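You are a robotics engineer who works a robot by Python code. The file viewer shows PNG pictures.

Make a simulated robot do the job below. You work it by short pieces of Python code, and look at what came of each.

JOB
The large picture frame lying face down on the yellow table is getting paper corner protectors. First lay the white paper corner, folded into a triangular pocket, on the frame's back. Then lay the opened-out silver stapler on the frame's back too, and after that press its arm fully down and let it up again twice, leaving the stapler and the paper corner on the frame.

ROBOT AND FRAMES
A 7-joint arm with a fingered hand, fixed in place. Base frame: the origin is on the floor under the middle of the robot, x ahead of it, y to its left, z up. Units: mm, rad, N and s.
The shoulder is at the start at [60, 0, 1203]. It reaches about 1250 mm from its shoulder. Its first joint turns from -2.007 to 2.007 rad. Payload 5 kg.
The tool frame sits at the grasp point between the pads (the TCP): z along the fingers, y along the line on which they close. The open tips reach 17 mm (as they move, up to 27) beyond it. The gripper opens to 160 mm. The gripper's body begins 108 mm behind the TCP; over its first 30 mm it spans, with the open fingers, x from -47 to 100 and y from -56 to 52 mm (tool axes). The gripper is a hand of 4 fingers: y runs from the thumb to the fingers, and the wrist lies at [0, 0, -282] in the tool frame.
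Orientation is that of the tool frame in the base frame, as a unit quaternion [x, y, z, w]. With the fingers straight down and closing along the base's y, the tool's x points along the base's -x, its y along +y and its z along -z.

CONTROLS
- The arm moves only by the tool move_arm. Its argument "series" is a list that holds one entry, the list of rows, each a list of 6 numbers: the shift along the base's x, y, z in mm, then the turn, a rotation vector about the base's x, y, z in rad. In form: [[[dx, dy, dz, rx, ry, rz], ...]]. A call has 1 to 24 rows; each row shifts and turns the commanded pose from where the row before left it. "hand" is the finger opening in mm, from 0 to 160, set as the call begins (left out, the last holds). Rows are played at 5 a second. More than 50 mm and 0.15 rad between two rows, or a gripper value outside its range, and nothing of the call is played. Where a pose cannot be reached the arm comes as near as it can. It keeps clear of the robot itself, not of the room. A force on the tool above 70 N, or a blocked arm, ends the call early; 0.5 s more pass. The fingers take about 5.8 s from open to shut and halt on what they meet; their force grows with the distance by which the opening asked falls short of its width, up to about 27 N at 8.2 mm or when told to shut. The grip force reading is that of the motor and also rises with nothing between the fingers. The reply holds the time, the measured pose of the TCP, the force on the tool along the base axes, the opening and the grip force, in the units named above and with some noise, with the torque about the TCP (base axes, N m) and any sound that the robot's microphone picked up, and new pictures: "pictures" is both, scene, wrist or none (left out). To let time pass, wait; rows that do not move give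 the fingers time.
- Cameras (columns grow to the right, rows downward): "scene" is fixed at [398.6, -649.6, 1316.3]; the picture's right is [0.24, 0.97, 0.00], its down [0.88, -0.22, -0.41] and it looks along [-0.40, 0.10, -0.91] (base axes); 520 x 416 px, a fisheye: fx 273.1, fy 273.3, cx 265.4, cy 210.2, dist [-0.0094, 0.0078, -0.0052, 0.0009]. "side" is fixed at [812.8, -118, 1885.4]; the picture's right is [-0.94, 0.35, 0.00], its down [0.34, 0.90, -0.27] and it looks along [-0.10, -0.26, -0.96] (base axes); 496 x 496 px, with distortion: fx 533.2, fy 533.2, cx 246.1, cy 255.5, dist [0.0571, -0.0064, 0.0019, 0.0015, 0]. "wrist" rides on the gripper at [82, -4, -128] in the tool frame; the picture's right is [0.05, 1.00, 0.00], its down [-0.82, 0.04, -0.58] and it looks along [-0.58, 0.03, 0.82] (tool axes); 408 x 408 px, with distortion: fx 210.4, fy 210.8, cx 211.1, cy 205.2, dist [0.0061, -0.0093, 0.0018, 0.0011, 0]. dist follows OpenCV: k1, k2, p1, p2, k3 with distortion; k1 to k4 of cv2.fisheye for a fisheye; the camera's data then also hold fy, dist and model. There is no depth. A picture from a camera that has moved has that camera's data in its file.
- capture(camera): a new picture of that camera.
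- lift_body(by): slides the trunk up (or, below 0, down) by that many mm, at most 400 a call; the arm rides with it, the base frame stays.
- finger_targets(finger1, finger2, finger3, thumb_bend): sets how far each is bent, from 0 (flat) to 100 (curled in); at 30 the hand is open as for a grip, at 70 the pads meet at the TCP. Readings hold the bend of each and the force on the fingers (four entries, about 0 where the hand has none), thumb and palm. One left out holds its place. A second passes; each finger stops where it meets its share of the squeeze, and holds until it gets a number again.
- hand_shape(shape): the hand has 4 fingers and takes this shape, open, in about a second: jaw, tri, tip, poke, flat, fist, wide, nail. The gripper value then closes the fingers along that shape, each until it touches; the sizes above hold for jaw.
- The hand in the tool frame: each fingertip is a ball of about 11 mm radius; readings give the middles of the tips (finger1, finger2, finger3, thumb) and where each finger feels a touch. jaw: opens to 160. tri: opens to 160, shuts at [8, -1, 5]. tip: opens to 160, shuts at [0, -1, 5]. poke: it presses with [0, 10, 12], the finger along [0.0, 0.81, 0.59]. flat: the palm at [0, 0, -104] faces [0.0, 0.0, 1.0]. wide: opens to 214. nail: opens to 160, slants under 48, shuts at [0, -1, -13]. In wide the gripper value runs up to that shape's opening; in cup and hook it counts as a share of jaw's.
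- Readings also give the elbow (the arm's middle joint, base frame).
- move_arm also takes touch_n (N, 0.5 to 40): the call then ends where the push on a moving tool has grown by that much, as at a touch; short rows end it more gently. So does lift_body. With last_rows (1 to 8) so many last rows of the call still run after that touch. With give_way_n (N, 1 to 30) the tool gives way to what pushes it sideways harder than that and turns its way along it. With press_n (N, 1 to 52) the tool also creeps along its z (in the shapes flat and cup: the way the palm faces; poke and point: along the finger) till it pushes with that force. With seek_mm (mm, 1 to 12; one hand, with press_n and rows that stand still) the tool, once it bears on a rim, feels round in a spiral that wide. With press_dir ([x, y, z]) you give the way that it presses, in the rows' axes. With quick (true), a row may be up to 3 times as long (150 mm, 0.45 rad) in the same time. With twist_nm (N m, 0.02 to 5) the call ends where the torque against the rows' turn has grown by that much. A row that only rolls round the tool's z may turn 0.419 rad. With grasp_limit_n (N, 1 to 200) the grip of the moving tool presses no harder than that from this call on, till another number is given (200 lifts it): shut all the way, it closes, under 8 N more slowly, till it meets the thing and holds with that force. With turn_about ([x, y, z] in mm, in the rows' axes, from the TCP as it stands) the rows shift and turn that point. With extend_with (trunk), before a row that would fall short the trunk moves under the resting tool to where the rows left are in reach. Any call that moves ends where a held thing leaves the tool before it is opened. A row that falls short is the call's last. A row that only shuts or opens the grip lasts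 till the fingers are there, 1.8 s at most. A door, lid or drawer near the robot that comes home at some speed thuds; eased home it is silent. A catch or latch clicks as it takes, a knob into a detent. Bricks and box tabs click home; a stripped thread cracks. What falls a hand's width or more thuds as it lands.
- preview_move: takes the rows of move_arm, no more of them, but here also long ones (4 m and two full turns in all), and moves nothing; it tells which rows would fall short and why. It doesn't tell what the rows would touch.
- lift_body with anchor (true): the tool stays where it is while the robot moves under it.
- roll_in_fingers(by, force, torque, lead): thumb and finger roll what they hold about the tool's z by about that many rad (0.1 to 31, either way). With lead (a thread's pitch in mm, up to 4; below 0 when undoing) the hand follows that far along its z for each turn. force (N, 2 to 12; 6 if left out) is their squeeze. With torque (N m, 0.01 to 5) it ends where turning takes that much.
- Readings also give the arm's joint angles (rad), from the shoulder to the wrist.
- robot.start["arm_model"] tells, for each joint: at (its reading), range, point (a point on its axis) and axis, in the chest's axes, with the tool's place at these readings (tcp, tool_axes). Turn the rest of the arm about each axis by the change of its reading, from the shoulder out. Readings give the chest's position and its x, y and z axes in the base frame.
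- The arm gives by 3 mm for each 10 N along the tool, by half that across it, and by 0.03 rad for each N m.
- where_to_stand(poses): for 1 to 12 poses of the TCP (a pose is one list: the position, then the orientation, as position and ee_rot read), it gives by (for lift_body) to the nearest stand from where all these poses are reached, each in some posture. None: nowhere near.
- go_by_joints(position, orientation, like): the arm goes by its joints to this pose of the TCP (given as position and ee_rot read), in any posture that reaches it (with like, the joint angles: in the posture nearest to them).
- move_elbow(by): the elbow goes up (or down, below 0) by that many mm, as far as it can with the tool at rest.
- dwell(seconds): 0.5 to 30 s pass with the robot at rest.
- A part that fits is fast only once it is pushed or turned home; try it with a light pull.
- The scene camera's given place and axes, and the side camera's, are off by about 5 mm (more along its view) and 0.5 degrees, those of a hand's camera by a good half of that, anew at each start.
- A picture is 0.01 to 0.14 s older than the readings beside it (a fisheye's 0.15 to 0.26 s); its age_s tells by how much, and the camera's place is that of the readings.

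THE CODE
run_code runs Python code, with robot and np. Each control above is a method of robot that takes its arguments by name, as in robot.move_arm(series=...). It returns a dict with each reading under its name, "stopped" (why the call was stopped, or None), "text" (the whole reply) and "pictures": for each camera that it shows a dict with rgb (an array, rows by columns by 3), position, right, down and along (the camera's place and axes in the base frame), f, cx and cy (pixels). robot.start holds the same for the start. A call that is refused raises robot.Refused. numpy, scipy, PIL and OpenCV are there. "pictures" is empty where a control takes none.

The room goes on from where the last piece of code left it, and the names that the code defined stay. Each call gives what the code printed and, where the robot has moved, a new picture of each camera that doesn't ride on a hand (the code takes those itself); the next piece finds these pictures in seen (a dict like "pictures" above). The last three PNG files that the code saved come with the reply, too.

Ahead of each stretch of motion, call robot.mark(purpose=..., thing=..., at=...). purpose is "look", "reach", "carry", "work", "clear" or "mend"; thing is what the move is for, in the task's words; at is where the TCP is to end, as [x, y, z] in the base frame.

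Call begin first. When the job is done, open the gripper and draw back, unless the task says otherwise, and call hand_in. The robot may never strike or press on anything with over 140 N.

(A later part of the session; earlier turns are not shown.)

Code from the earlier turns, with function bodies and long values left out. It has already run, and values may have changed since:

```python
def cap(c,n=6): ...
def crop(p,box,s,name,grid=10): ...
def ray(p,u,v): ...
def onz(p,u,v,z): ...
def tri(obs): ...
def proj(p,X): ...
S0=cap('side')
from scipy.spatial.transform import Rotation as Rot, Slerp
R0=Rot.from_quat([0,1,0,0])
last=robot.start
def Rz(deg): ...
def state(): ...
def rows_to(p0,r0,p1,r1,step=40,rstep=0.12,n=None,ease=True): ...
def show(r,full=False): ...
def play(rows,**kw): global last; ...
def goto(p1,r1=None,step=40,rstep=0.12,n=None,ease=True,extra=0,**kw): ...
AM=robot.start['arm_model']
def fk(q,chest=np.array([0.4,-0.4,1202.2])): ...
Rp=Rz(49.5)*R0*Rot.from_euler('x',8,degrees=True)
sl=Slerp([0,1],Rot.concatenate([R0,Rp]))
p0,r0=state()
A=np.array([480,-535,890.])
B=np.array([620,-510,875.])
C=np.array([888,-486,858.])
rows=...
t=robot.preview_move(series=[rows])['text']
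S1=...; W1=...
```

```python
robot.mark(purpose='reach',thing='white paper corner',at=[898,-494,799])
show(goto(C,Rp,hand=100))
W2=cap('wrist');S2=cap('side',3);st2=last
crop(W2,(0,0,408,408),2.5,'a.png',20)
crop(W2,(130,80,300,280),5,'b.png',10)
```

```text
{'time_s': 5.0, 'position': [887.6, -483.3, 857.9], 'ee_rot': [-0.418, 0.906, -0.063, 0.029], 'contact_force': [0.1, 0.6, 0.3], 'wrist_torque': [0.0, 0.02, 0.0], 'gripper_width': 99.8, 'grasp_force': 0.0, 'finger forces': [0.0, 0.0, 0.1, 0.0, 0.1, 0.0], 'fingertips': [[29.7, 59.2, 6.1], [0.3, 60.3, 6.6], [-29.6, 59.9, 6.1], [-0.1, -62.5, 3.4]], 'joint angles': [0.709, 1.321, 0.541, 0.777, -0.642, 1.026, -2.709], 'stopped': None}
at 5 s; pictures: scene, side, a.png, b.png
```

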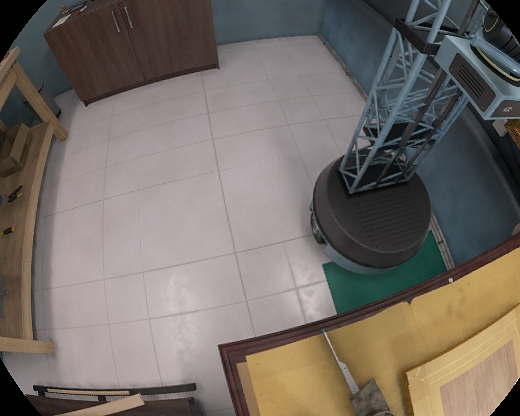

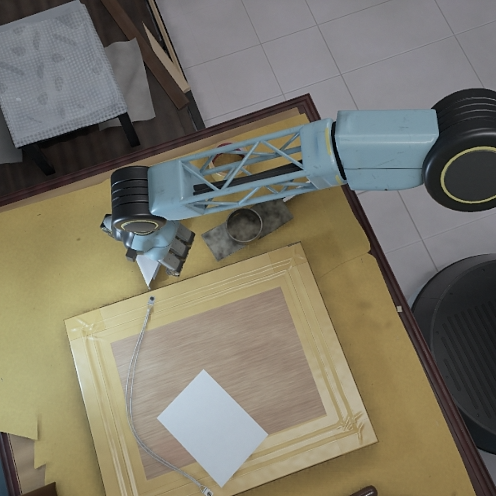

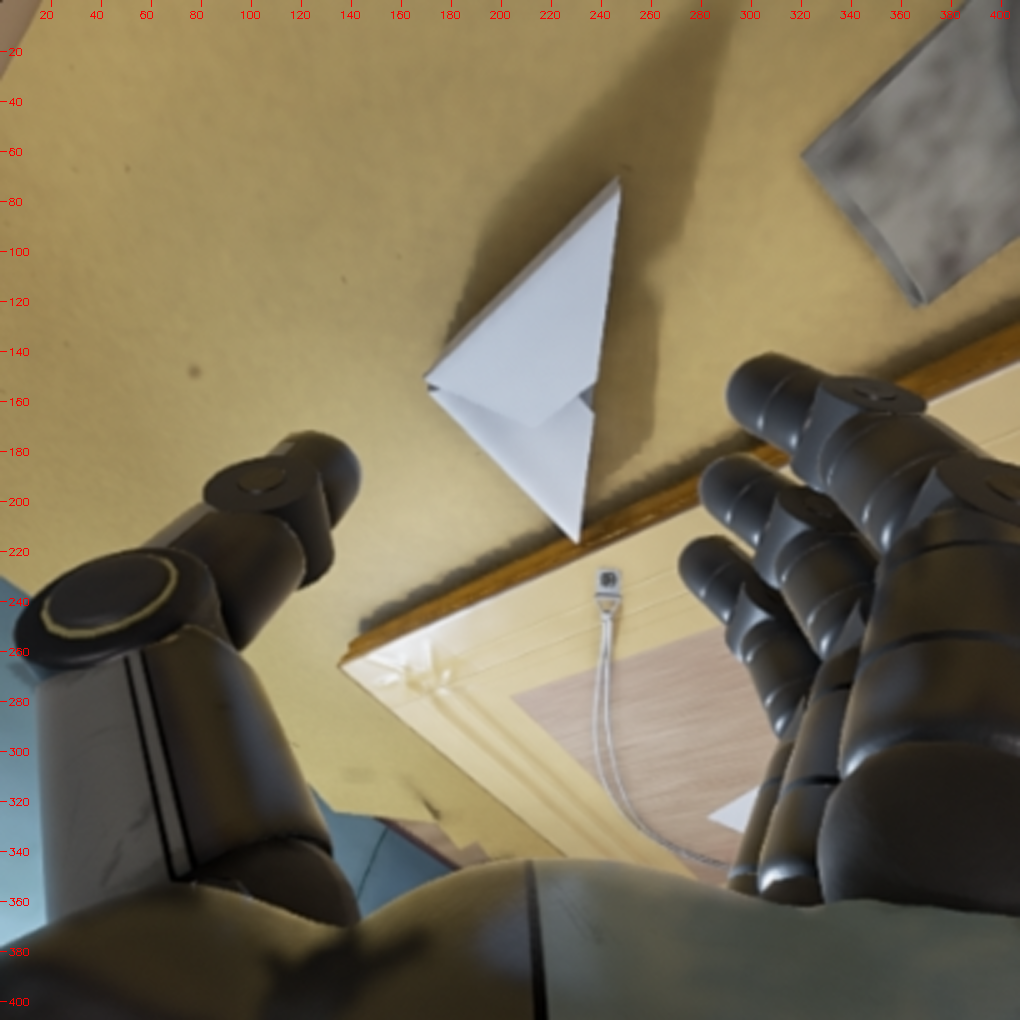

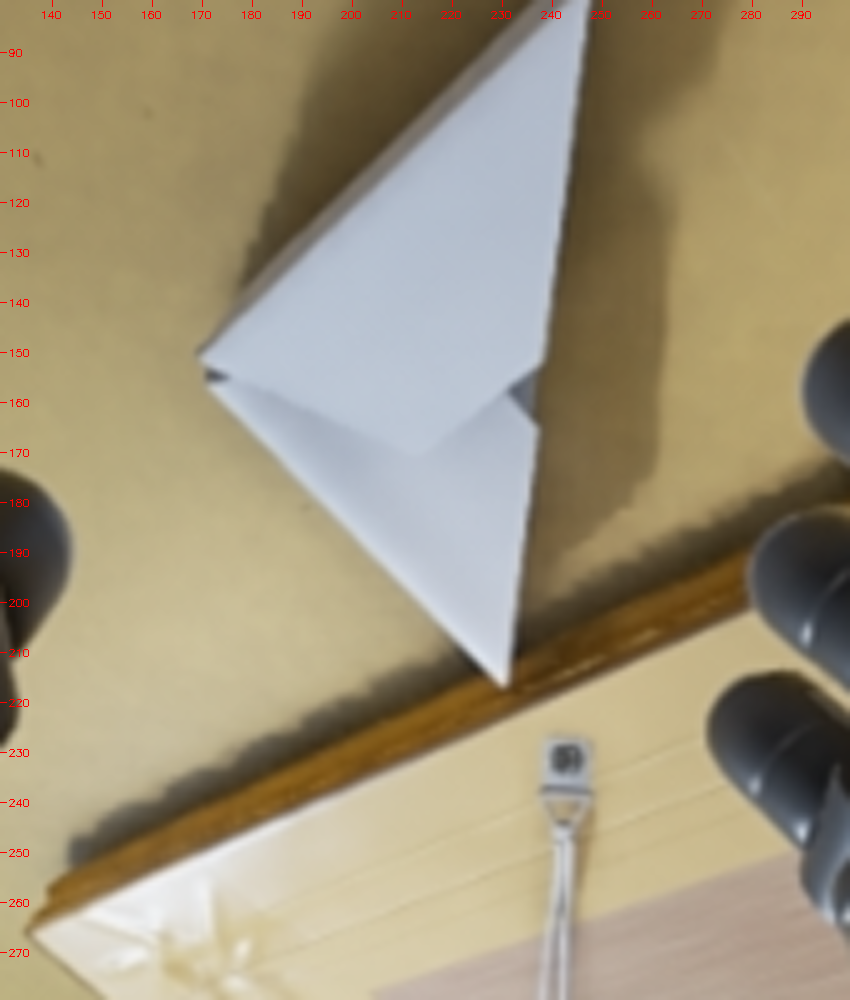

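```python
def tool_plane(p,st,u,v,x):
    o,d=ray(p,u,v);R=Rot.from_quat(st['ee_rot']);o=R.inv().apply(o-np.array(st['position']));d=R.inv().apply(d)
    return o+d*(x-o[0])/d[0]
for n,(u,v,x) in dict(f1tip=(307.5,157.5,30),f2tip=(295,196,0),f3tip=(285,226,-30),thtip=(126,190,0),f1dip=(350,157,42),f1pip=(405,193,43),thip=(104,191,13),thmcp=(44,234,16)).items():
    print(n,tool_plane(W2,st2,u,v,x))
R=Rot.from_quat(st2['ee_rot'])
print(proj(W2,R.apply(st2['fingertips'])+st2['position']))
crop(W1,(150,280,220,345),12,'a.png')
print('apex',tri([(S0,131,245.5),(W1,162.5,328),(W2,169.5,152.5)]),tri([(W1,162.5,328),(W2,169.5,152.5)]))
print('tipA',tri([(S0,171.8,226),(W1,165,306.5),(W2,248,74.5)]),tri([(W1,165,306.5),(W2,248,74.5)]))
print('tipB',tri([(S0,147.5,286.5),(W1,203.5,333.5),(W2,231,217)]),tri([(W1,203.5,333.5),(W2,231,217)]))
print('notch',tri([(S0,157.3,255),(W2,231,157.5)]),tri([(S0,161.5,252.5),(W2,238.3,151.5)]),tri([(S0,159.5,259),(W2,237.3,165)]))
print('spot',tri([(S0,131.8,270.8),(W2,77.3,148.3)]))
print('hook',tri([(S0,151.5,298),(W2,243,231.3)]))
print('frame c2',tri([(S0,64,320),(W2,134.7,265.7)]))
print('inner i2',tri([(S0,110,343),(W2,203.5,278)]))
print('sheet p2',tri([(S0,156.5,417.5),(W2,282.3,326.7)]))
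print('strip c3',tri([(S0,200.5,234.5),(W1,188,281.5),(W2,320,61.5)]))
```

```text
f1tip [30.    62.981  3.162]
f2tip [ 0.    63.23   3.194]
f3tip [-30.     63.772   4.277]
thtip [  0.    -59.596   1.14 ]
f1dip [ 42.     71.145 -24.074]
f1pip [ 43.     71.544 -60.807]
thip [ 13.    -62.595 -21.779]
thmcp [ 16.    -70.427 -62.105]
[[300.105 155.943]
 [289.754 193.043]
 [279.858 223.999]
 [122.999 188.323]]
apex (array([ 923.866, -516.532,  795.217]), [0.7, 0.5, 1.0]) (array([ 922.256, -516.61 ,  796.268]), [0.4, 0.4])
tipA (array([ 828.861, -527.202,  795.888]), [0.5, 0.5, 0.8]) (array([ 828.45 , -527.115,  795.997]), [0.6, 0.6])
tipB (array([ 918.524, -419.534,  792.963]), [0.8, 0.5, 1.1]) (array([ 916.825, -420.238,  794.071]), [0.2, 0.2])
notch (array([ 878.352, -477.951,  790.814]), [0.8, 0.8]) (array([ 868.467, -479.505,  792.969]), [0.4, 0.4]) (array([ 877.144, -468.   ,  790.941]), [0.3, 0.3])
spot (array([ 944.031, -510.738,  831.42 ]), [57.0, 57.0])
hook (array([ 918.583, -393.357,  791.644]), [0.6, 0.6])
frame c2 (array([1101.33 , -415.089,  787.669]), [0.4, 0.4])
inner i2 (array([1027.25 , -336.671,  782.739]), [0.5, 0.5])
sheet p2 (array([ 982.861, -164.925,  783.947]), [0.5, 0.5])
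strip c3 (array([ 776.975, -497.477,  764.25 ]), [0.6, 0.6, 0.3])
at 5 s; pictures: a.png
```

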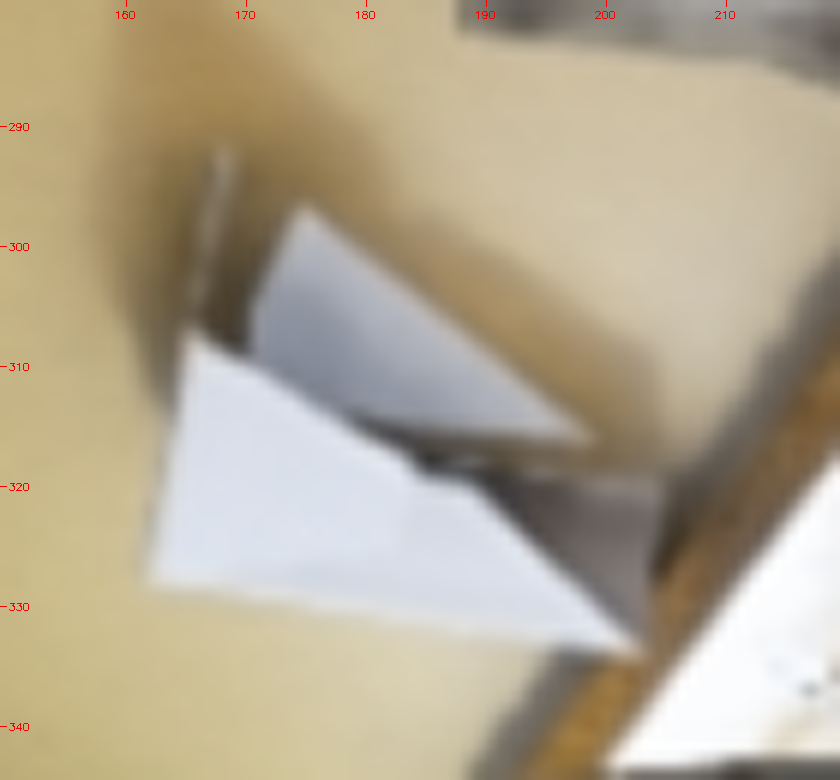

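```python
Rg=Rz(49.8)*R0*Rot.from_euler('x',6.5,degrees=True)
G=np.array([898.7,-495.2,789.5])
p0,r0=state()
t=robot.preview_move(series=[rows_to(p0,r0,G,Rg,step=18)])['text'];print(t)
if 'would fall short' not in t:
    robot.mark(purpose='reach',thing='white paper corner',at=list(G))
    show(goto(G,Rg,step=18,hand=88))
    W3=cap('wrist');st3=last
    crop(W3,(0,0,408,408),2.5,'a.png',20)
```

```text
every row is in reach
fingertips at the last pose, as now bent (base frame): [[834.0, -481.0, 777.0], [853.0, -458.0, 777.0], [872.0, -435.0, 777.0], [946.0, -537.0, 793.0]]
{'time_s': 6.5, 'position': [896.4, -495.2, 789.4], 'ee_rot': [-0.421, 0.905, -0.052, 0.026], 'contact_force': [-0.1, -0.3, -0.6], 'wrist_torque': [0.02, 0.02, -0.02], 'gripper_width': 88.3, 'grasp_force': 0.2, 'finger forces': [0.1, 0.1, 0.0, 0.1, 0.1, 0.0], 'fingertips': [[29.6, 53.7, 5.7], [0.2, 54.4, 6.1], [-29.9, 54.1, 6.3], [-0.2, -57.4, 3.7]], 'joint angles': [0.663, 1.492, 0.543, 0.536, -0.627, 1.082, -2.798], 'stopped': None}
at 6 s; pictures: scene, side, a.png
```

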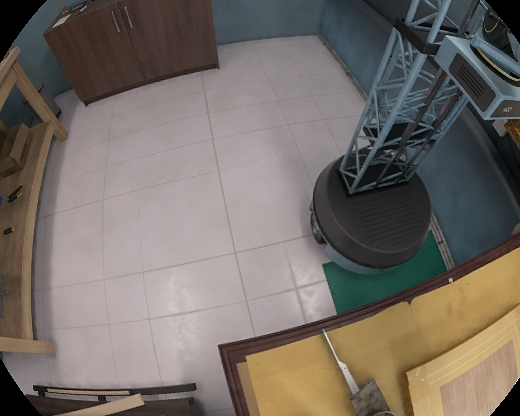

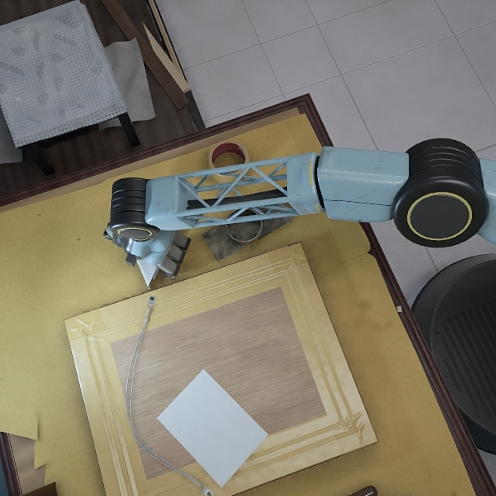

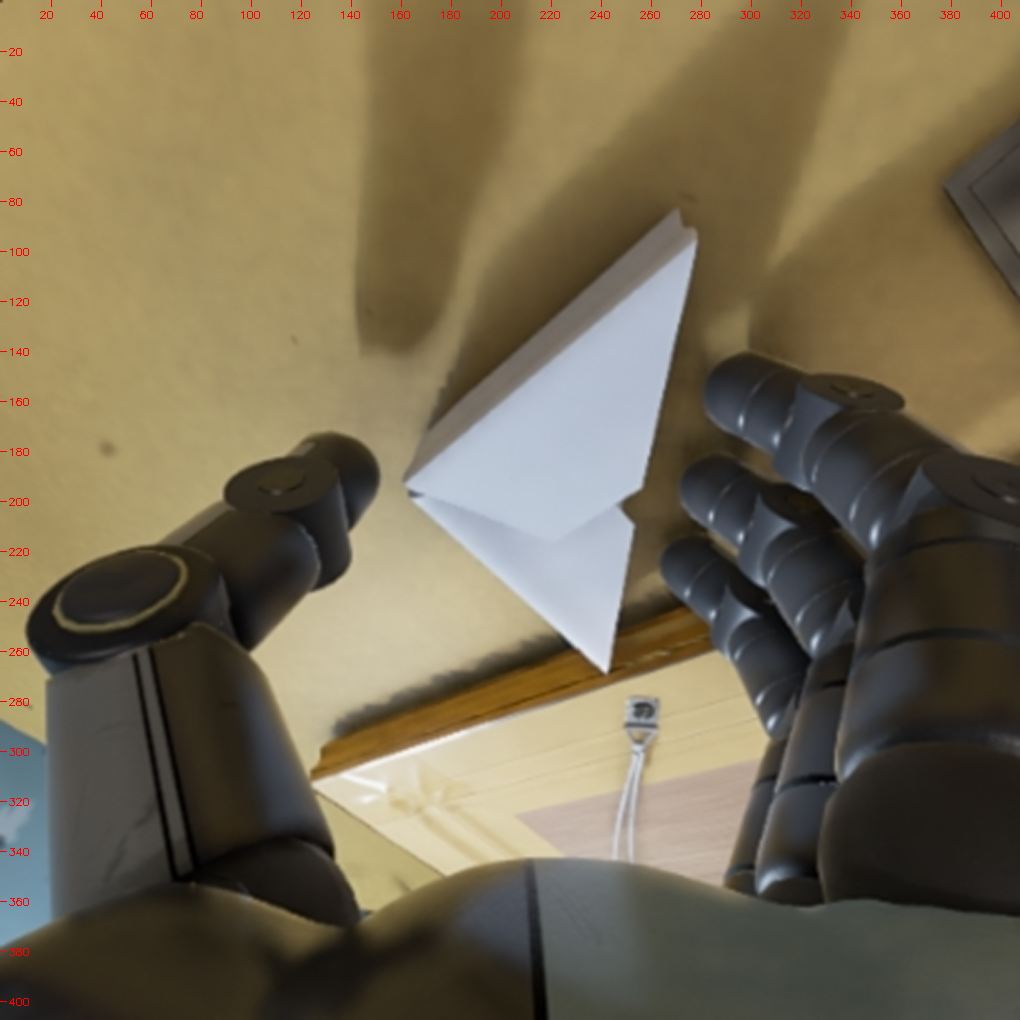

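```python
X,e=tri([(W2,169.8,153),(W3,161.5,195),(W1,162.5,328)])
p,R=state();ap=R.inv().apply(X-p);print(X,e,ap)
if abs(ap[0])<3.5:
    robot.mark(purpose='reach',thing='white paper corner',at=list(G))
    show(play([[0]*6],hand=0,grasp_limit_n=4),True)
    W4=cap('wrist',3)
    crop(W4,(0,0,408,408),2.5,'a.png',20)
```

```text
[ 923.621 -516.744  795.641] [0.9, 1.3, 0.6] [ -1.071 -35.189  -2.168]
time_s: 10.6
position: [896.6, -495.6, 789.7]
ee_rot: [-0.421, 0.905, -0.053, 0.026]
contact_force: [0.3, 0.3, -0.9]
mean force: [0.1, -0.1, 0.06]
wrist_torque: [0.03, -0.01, 0.01]
gripper_width: 0.0
grasp_force: 4.6
shape: jaw
bend: [72.0, 70.0, 72.0, 70.0]
finger forces: [0.1, 0.0, 0.1, 0.0, 0.0, 0.0]
fingertips: [[29.6, 4.1, 6.8], [-0.3, 7.5, 8.0], [-31.3, 2.4, 6.8], [-0.3, -14.3, 4.6]]
joint angles: [0.663, 1.492, 0.543, 0.536, -0.627, 1.082, -2.798]
elbow: [469.1, -289.5, 1207.8]
joints allow a turn about the tool's z of: [6.109, -0.175]
trunk travel left (down, up): [-558.0, 432.0]
chest position: [0.5, -0.4, 1202.2]
chest axes: [[1.0, 0.0, -0.0001], [0.0, 1.0, 0.0002], [0.0001, -0.0002, 1.0]]
at 11 s; pictures: scene, side, a.png
```

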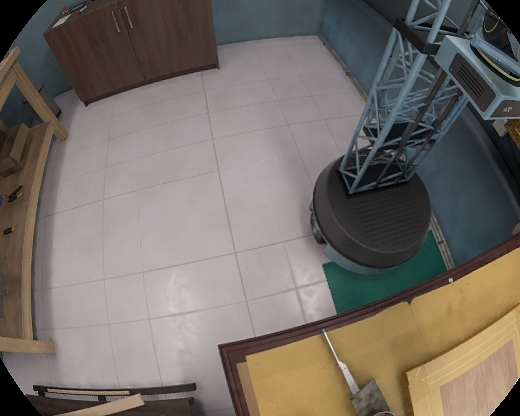

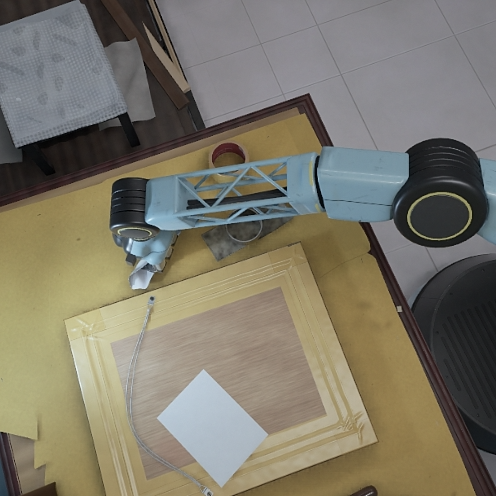

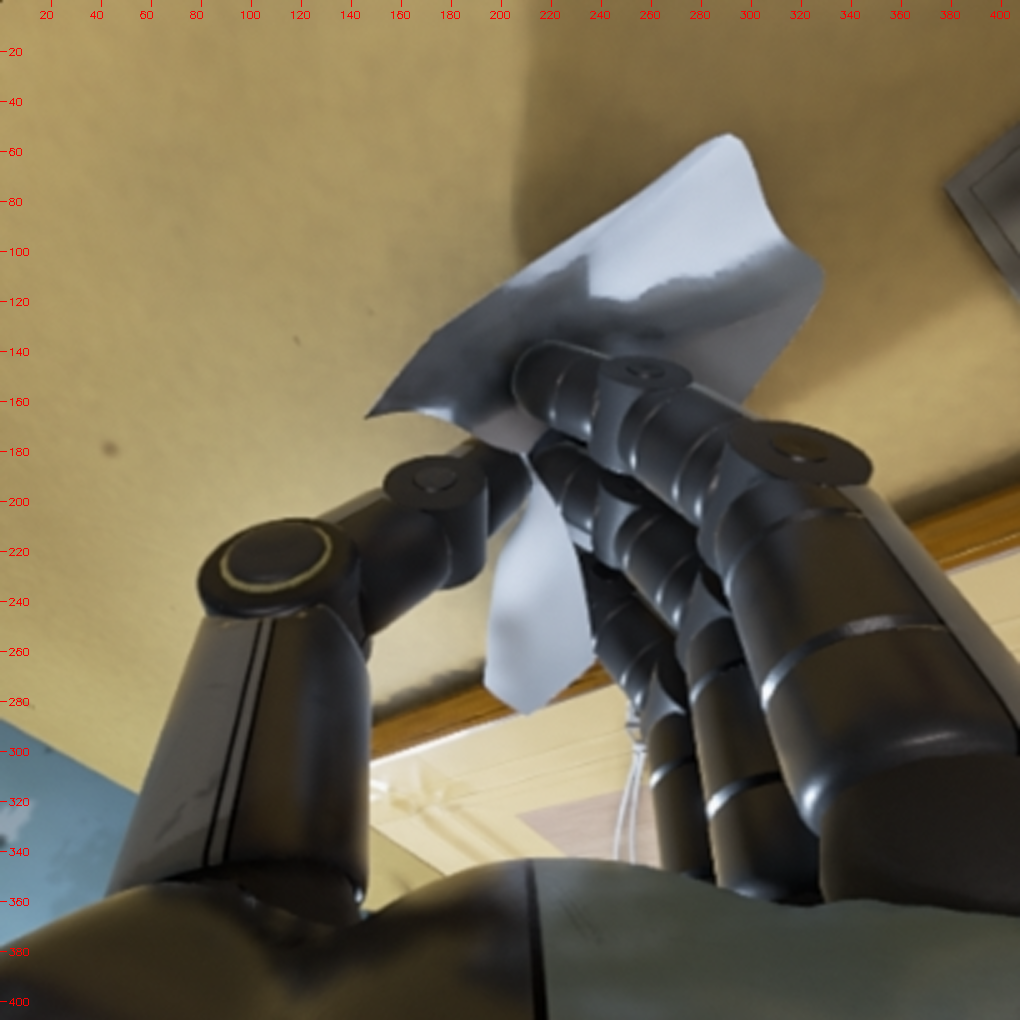

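```python
S4=cap('side',4)
crop(S4,(100,205,200,305),10,'a.png')
W4=cap('wrist',3)
p=dict(W4);p['rgb']=(255*(W4['rgb']/255.)**0.6).astype(np.uint8)
crop(p,(135,40,340,300),4,'b.png',20)
print(robot.capture(camera='side')['text'])
```

```text
taken
at 11 s; pictures: a.png, b.png
```

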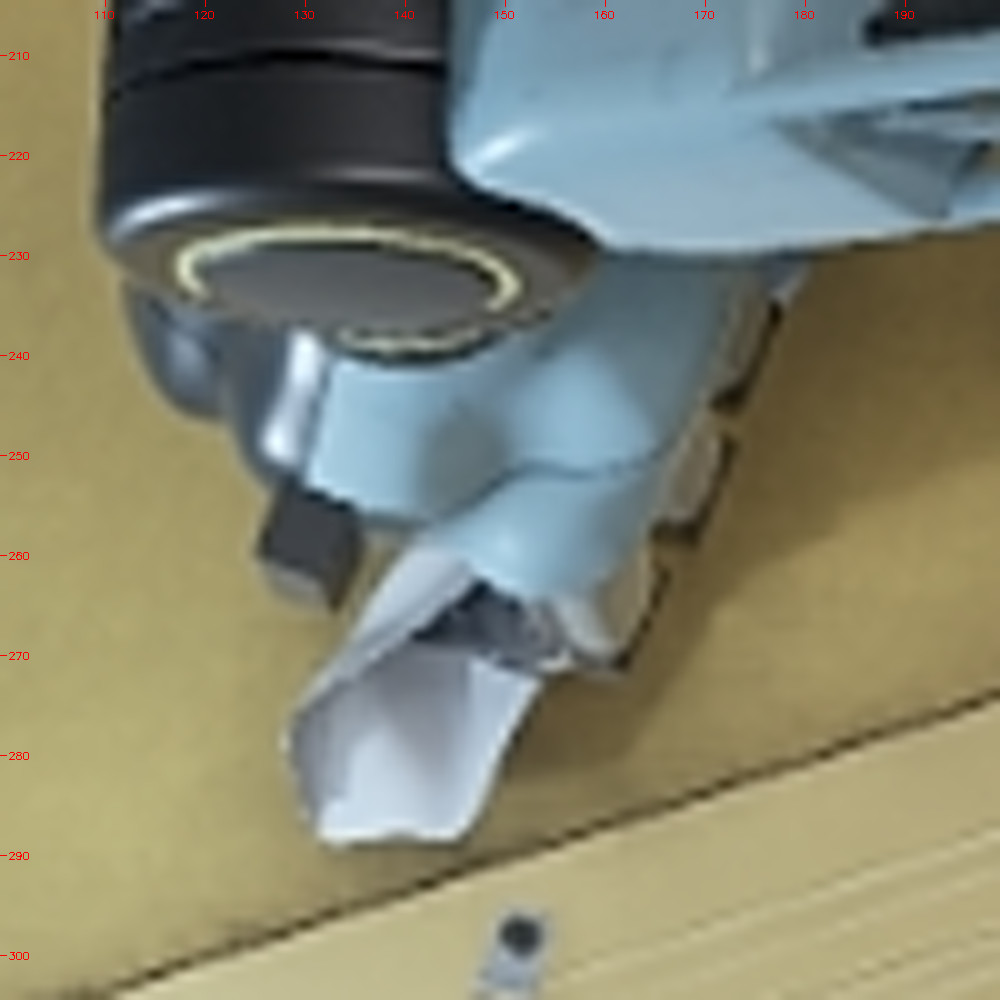

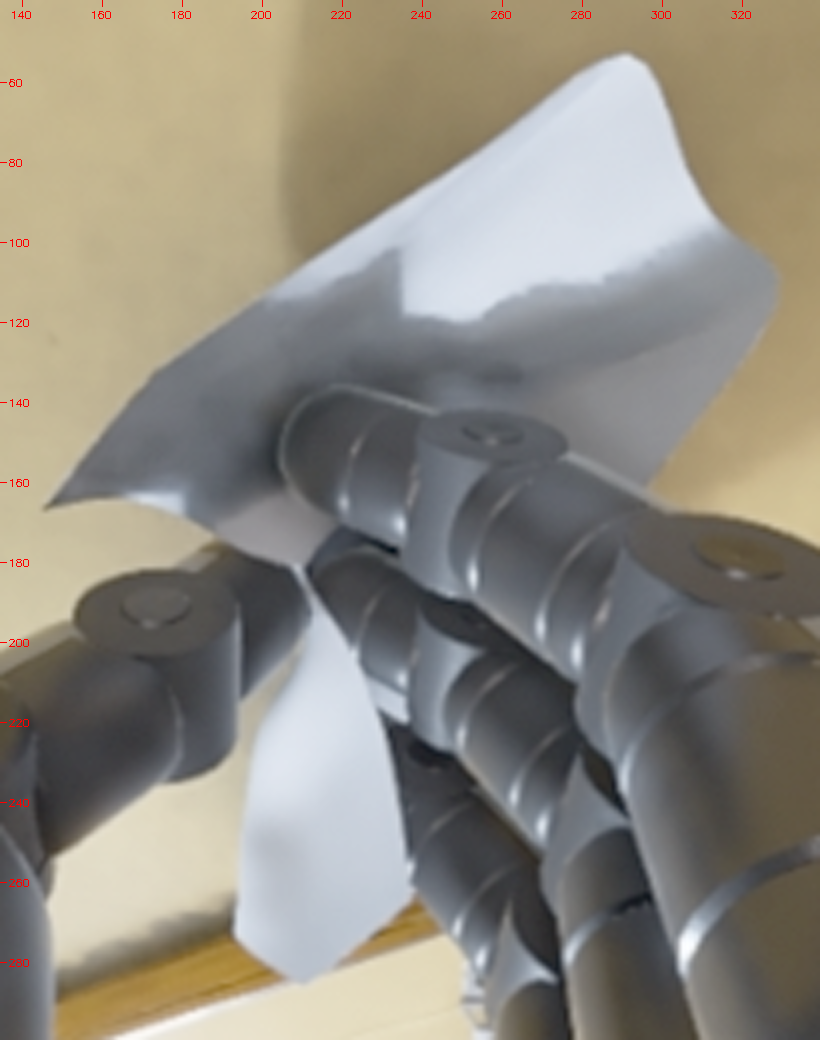

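```python
robot.mark(purpose='carry',thing='white paper corner',at=[880,-275,813])
p,R=state()
show(goto(p+[-5,3,50],step=10))
W5=cap('wrist',3);S5=cap('side',3);st5=last
crop(W5,(0,0,408,408),2.5,'a.png',20)
crop(S5,(100,205,200,305),8,'b.png')
```

```text
{'time_s': 12.6, 'position': [892.0, -492.7, 840.4], 'ee_rot': [-0.421, 0.905, -0.053, 0.026], 'contact_force': [-0.5, 0.3, -0.8], 'wrist_torque': [-0.04, -0.01, 0.02], 'gripper_width': 0.0, 'grasp_force': 4.2, 'finger forces': [0.0, 0.0, 0.1, 0.0, 0.0, 0.0], 'fingertips': [[29.9, 2.3, 6.1], [-0.3, 7.5, 8.0], [-29.9, 2.2, 6.0], [-0.3, -14.3, 4.6]], 'joint angles': [0.688, 1.395, 0.539, 0.642, -0.618, 1.084, -2.77], 'stopped': None}
at 13 s; pictures: scene, side, a.png, b.png
```

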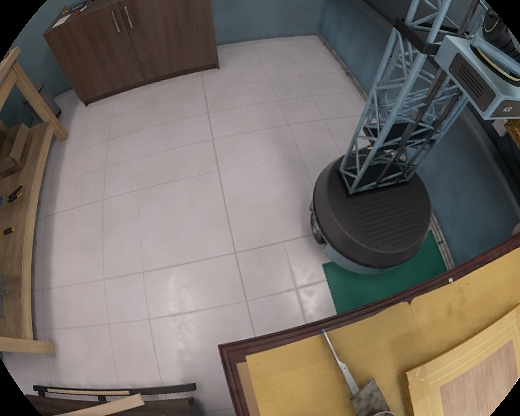

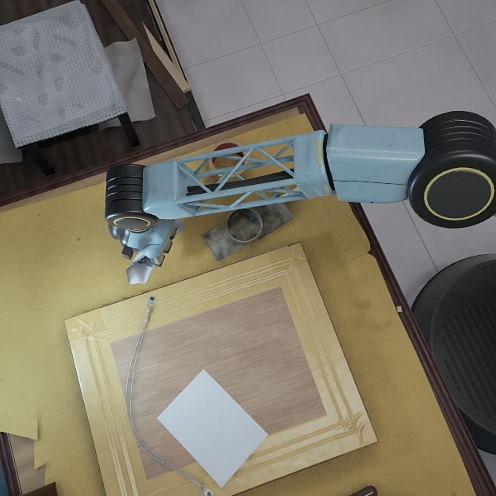

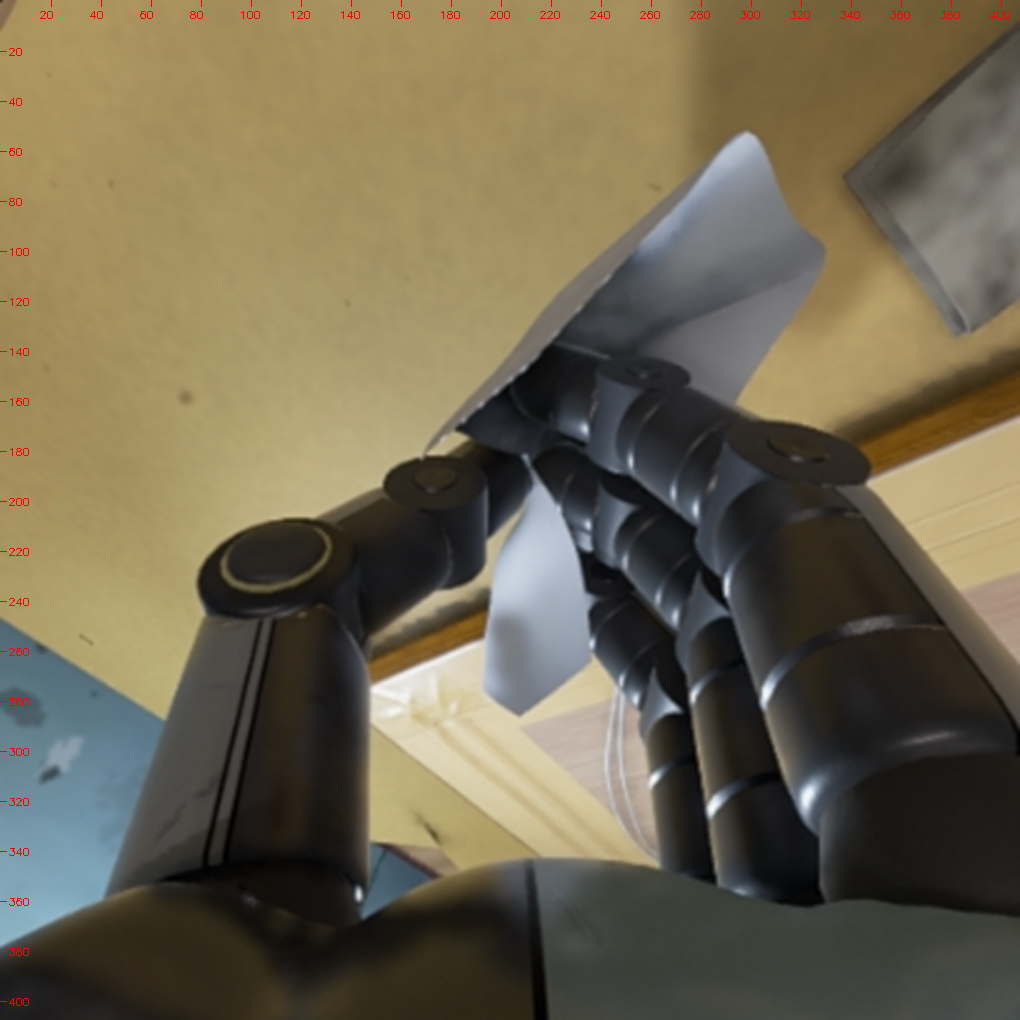

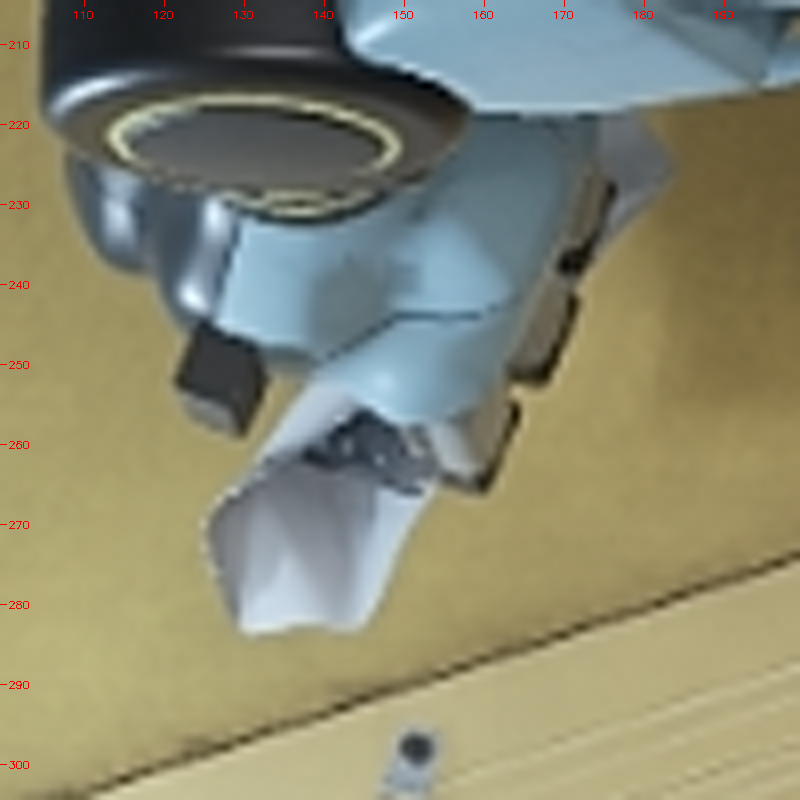

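```python
p,R=state()
def path_rows(pts,rots=None,step=30,rstep=0.12):
    # rounded polyline through pts, resampled with gentle ends
    pts=[np.array(q,float) for q in pts]
    P=np.array(pts); L=np.r_[0,np.cumsum(np.linalg.norm(np.diff(P,axis=0),axis=1))]
    if rots is not None:
        dl=np.maximum(np.diff(L),[(rots[i+1]*rots[i].inv()).magnitude()/rstep*step for i in range(len(rots)-1)]);L=np.r_[0,np.cumsum(dl)]
    n=max(1,int(np.ceil(L[-1]/step)))
    w=np.r_[0.33,0.67,np.ones(max(n-2,0)),0.67,0.33]; s=np.r_[0,np.cumsum(w)]/w.sum()*L[-1]; s=np.clip(s,0,L[-1])
    Q=np.stack([np.interp(s,L,P[:,k]) for k in range(3)],1)
    rv=np.zeros((len(s)-1,3))
    if rots is not None:
        RR=Slerp(L,Rot.concatenate(rots))(s); rv=(RR[1:]*RR[:-1].inv()).as_rotvec()
    return np.c_[np.diff(Q,axis=0),rv].tolist()
PL=np.array([918,-292,812.])
rows=path_rows([p,p+[6,50,6],PL+[-4,-35,30],PL+[-1,-6,17],PL])
t=robot.preview_move(series=[rows])['text'];print(t)
if 'would fall short' not in t:
    robot.mark(purpose='carry',thing='white paper corner',at=list(PL))
    show(play(rows))
    W6=cap('wrist',3);S6=cap('side',3);st6=last
    crop(W6,(0,0,408,408),2.5,'a.png',20)
    crop(S6,(100,280,240,420),7,'b.png')
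```

```text
every row is in reach
fingertips at the last pose, as now bent (base frame): [[898.0, -314.0, 805.0], [914.0, -288.0, 803.0], [938.0, -269.0, 805.0], [930.0, -302.0, 808.0]]
{'time_s': 14.9, 'position': [919.8, -291.3, 814.1], 'ee_rot': [-0.42, 0.906, -0.053, 0.026], 'contact_force': [-0.2, -0.7, -0.4], 'wrist_torque': [-0.03, 0.02, -0.02], 'gripper_width': 0.0, 'grasp_force': 4.0, 'finger forces': [0.0, 0.1, 0.0, 0.0, 0.0, 0.0], 'fingertips': [[29.9, 2.3, 6.1], [-0.3, 7.5, 8.0], [-29.9, 2.2, 6.0], [-0.3, -14.3, 4.6]], 'joint angles': [0.538, 1.271, 0.497, 1.004, -0.668, 0.897, -2.421], 'stopped': None}
at 15 s; pictures: scene, side, a.png, b.png
```

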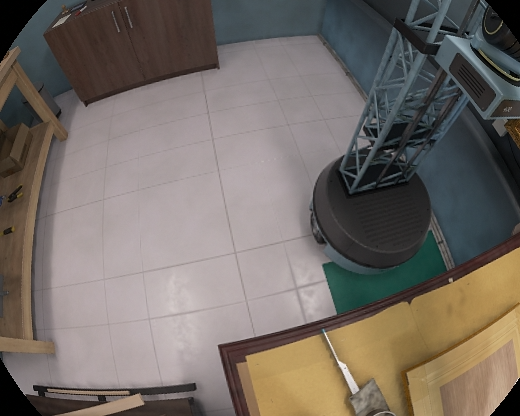

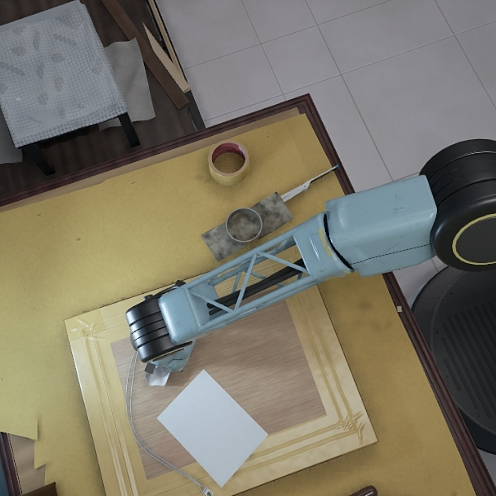

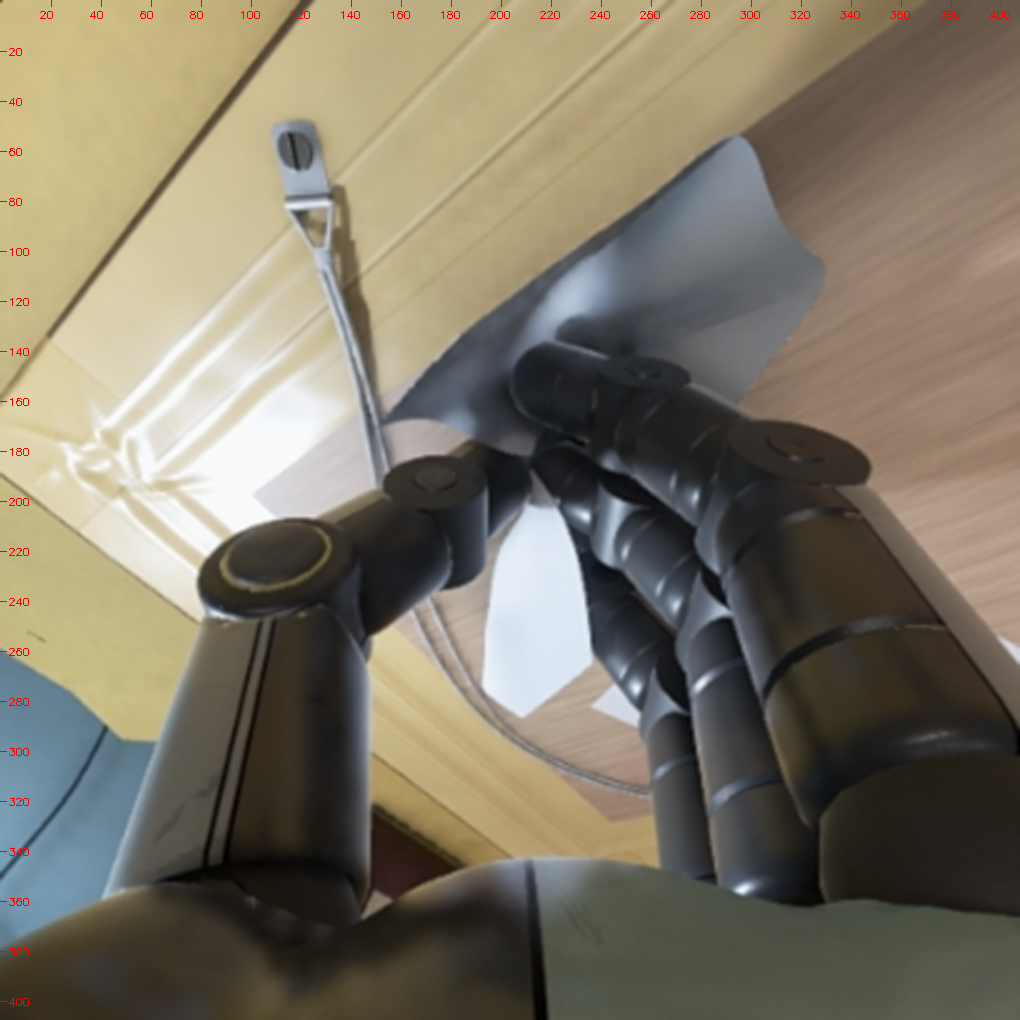

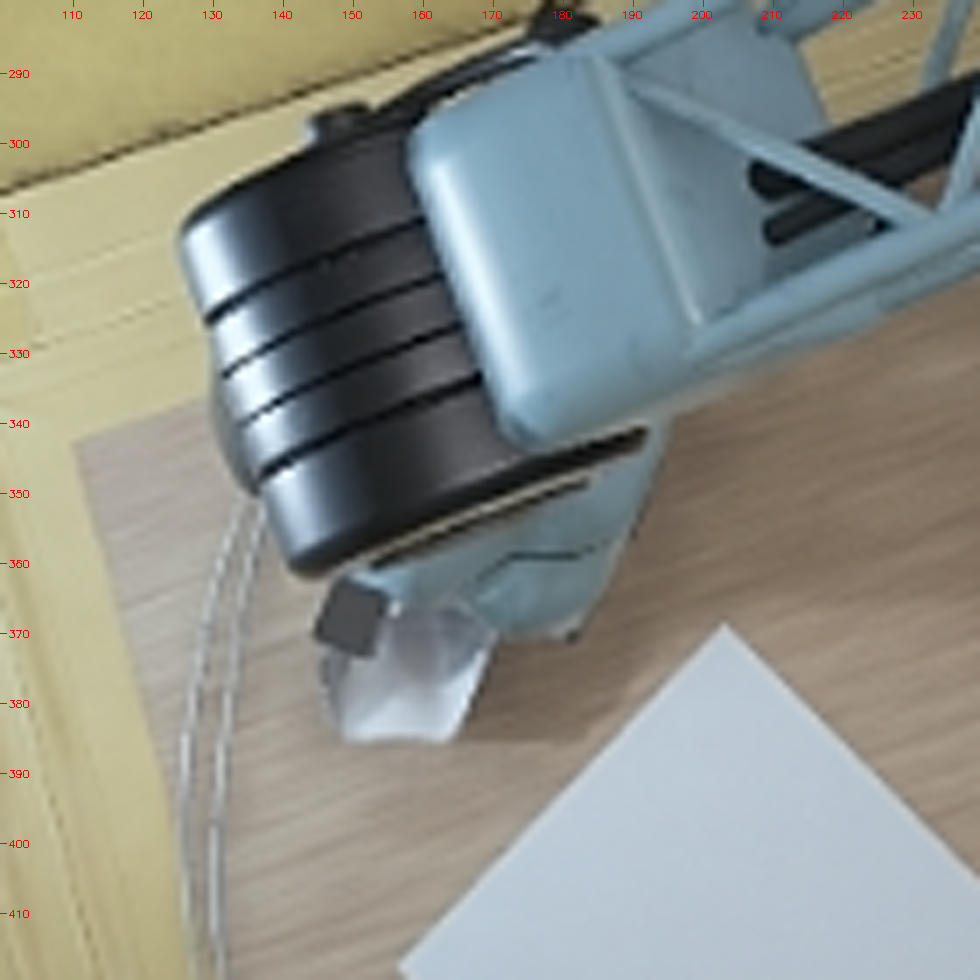

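```python
robot.mark(purpose='clear',thing='white paper corner',at=list(PL))
show(play([[0,0,-2,0,0,0]]+[[0]*6]*2,hand=100))
W7=cap('wrist',2);S7=cap('side',2);st7=last
crop(W7,(0,0,408,408),2.5,'a.png',20)
crop(S7,(100,280,240,420),7,'b.png')
```

```text
{'time_s': 16.1, 'position': [919.6, -290.8, 811.3], 'ee_rot': [-0.421, 0.905, -0.053, 0.026], 'contact_force': [0.8, 1.8, 0.0], 'wrist_torque': [-0.01, -0.01, -0.01], 'gripper_width': 97.6, 'grasp_force': 0.0, 'finger forces': [0.2, 0.0, 0.0, 0.1, 0.0, 0.0], 'fingertips': [[30.4, 60.0, 6.2], [0.1, 60.0, 7.0], [-29.6, 60.4, 6.7], [0.1, -62.2, 4.2]], 'joint angles': [0.538, 1.274, 0.497, 1.0, -0.668, 0.897, -2.423], 'stopped': None}
at 16 s; pictures: scene, side, a.png, b.png
```

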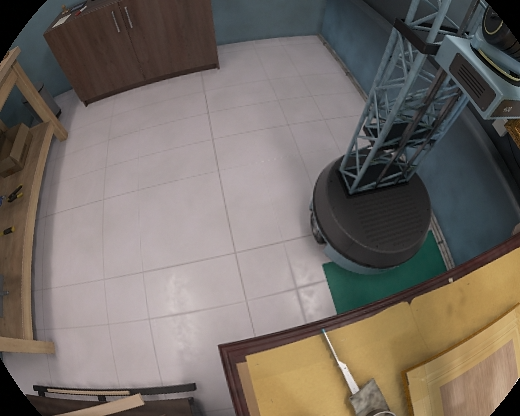

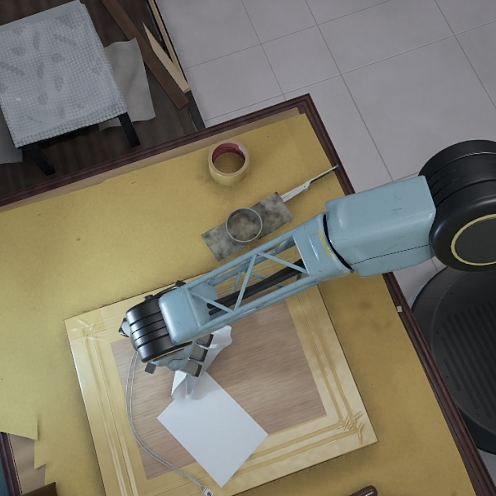

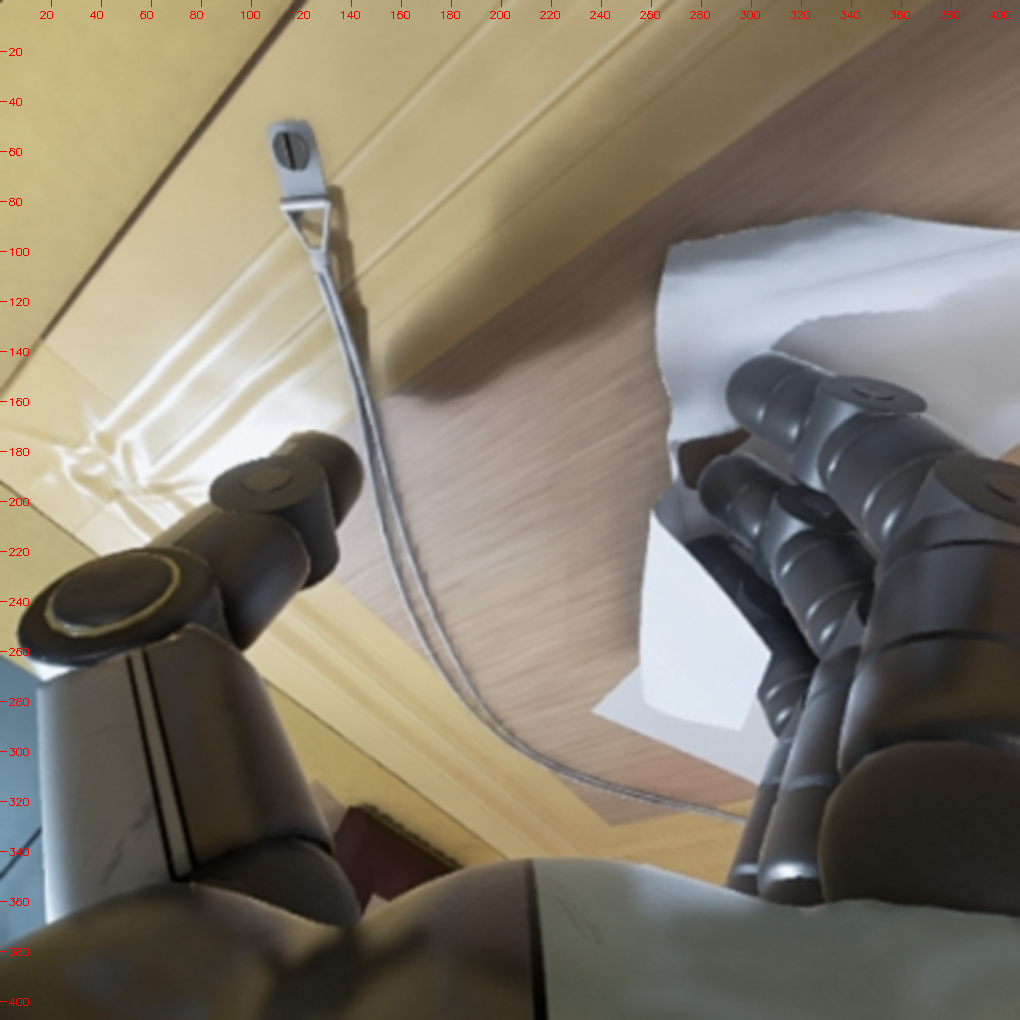

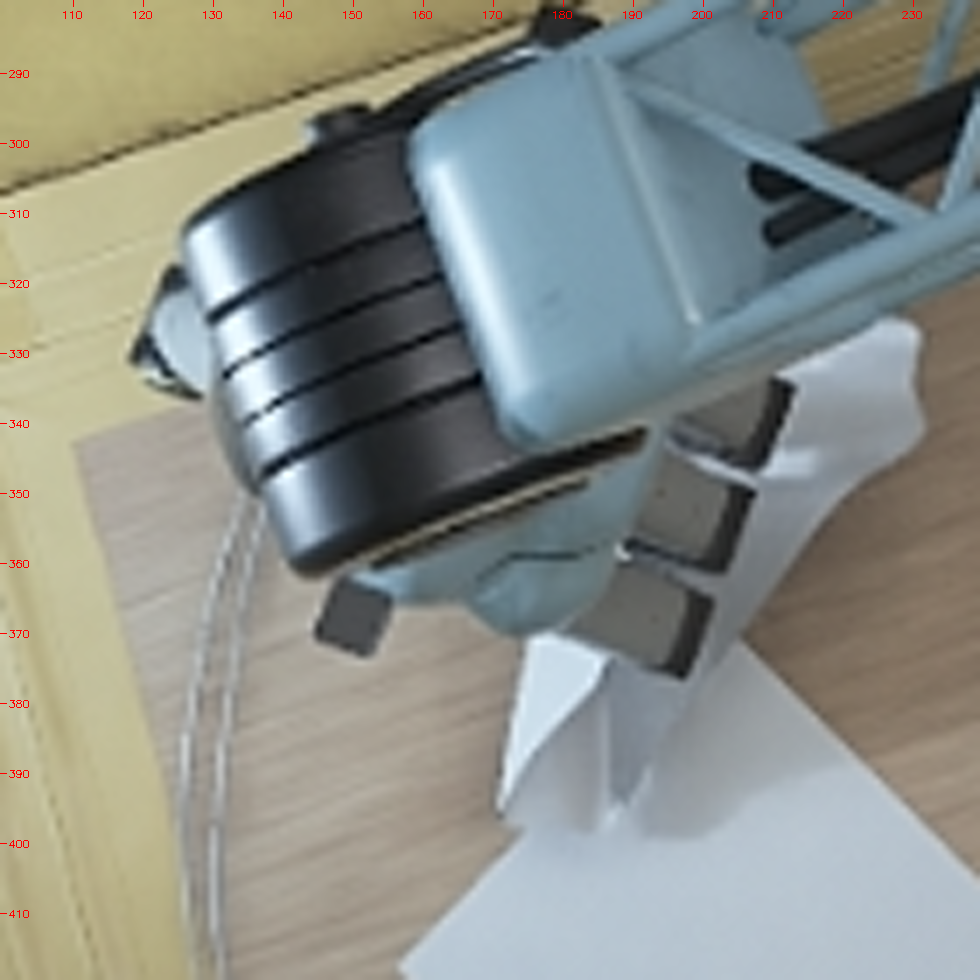

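```python
p,R=state()
tg=p+np.array([-0.76*30,0.65*30,60])
robot.mark(purpose='clear',thing='white paper corner',at=list(tg))
show(goto(tg,step=10))
W8=cap('wrist',1);S8=cap('side',1);st8=last
crop(W8,(0,0,408,408),2.5,'a.png',20)
crop(S8,(120,280,260,420),7,'b.png')
```

```text
{'time_s': 18.0, 'position': [895.3, -272.9, 871.1], 'ee_rot': [-0.421, 0.905, -0.053, 0.026], 'contact_force': [0.2, 0.8, 0.6], 'wrist_torque': [0.02, 0.0, 0.0], 'gripper_width': 98.1, 'grasp_force': 0.0, 'finger forces': [0.1, 0.1, 0.0, 0.1, 0.0, 0.0], 'fingertips': [[30.4, 60.0, 6.2], [-0.3, 60.7, 5.4], [-29.6, 60.4, 6.7], [0.1, -62.2, 4.2]], 'joint angles': [0.565, 1.141, 0.52, 1.161, -0.672, 0.89, -2.367], 'stopped': None}
at 18 s; pictures: scene, side, a.png, b.png
```

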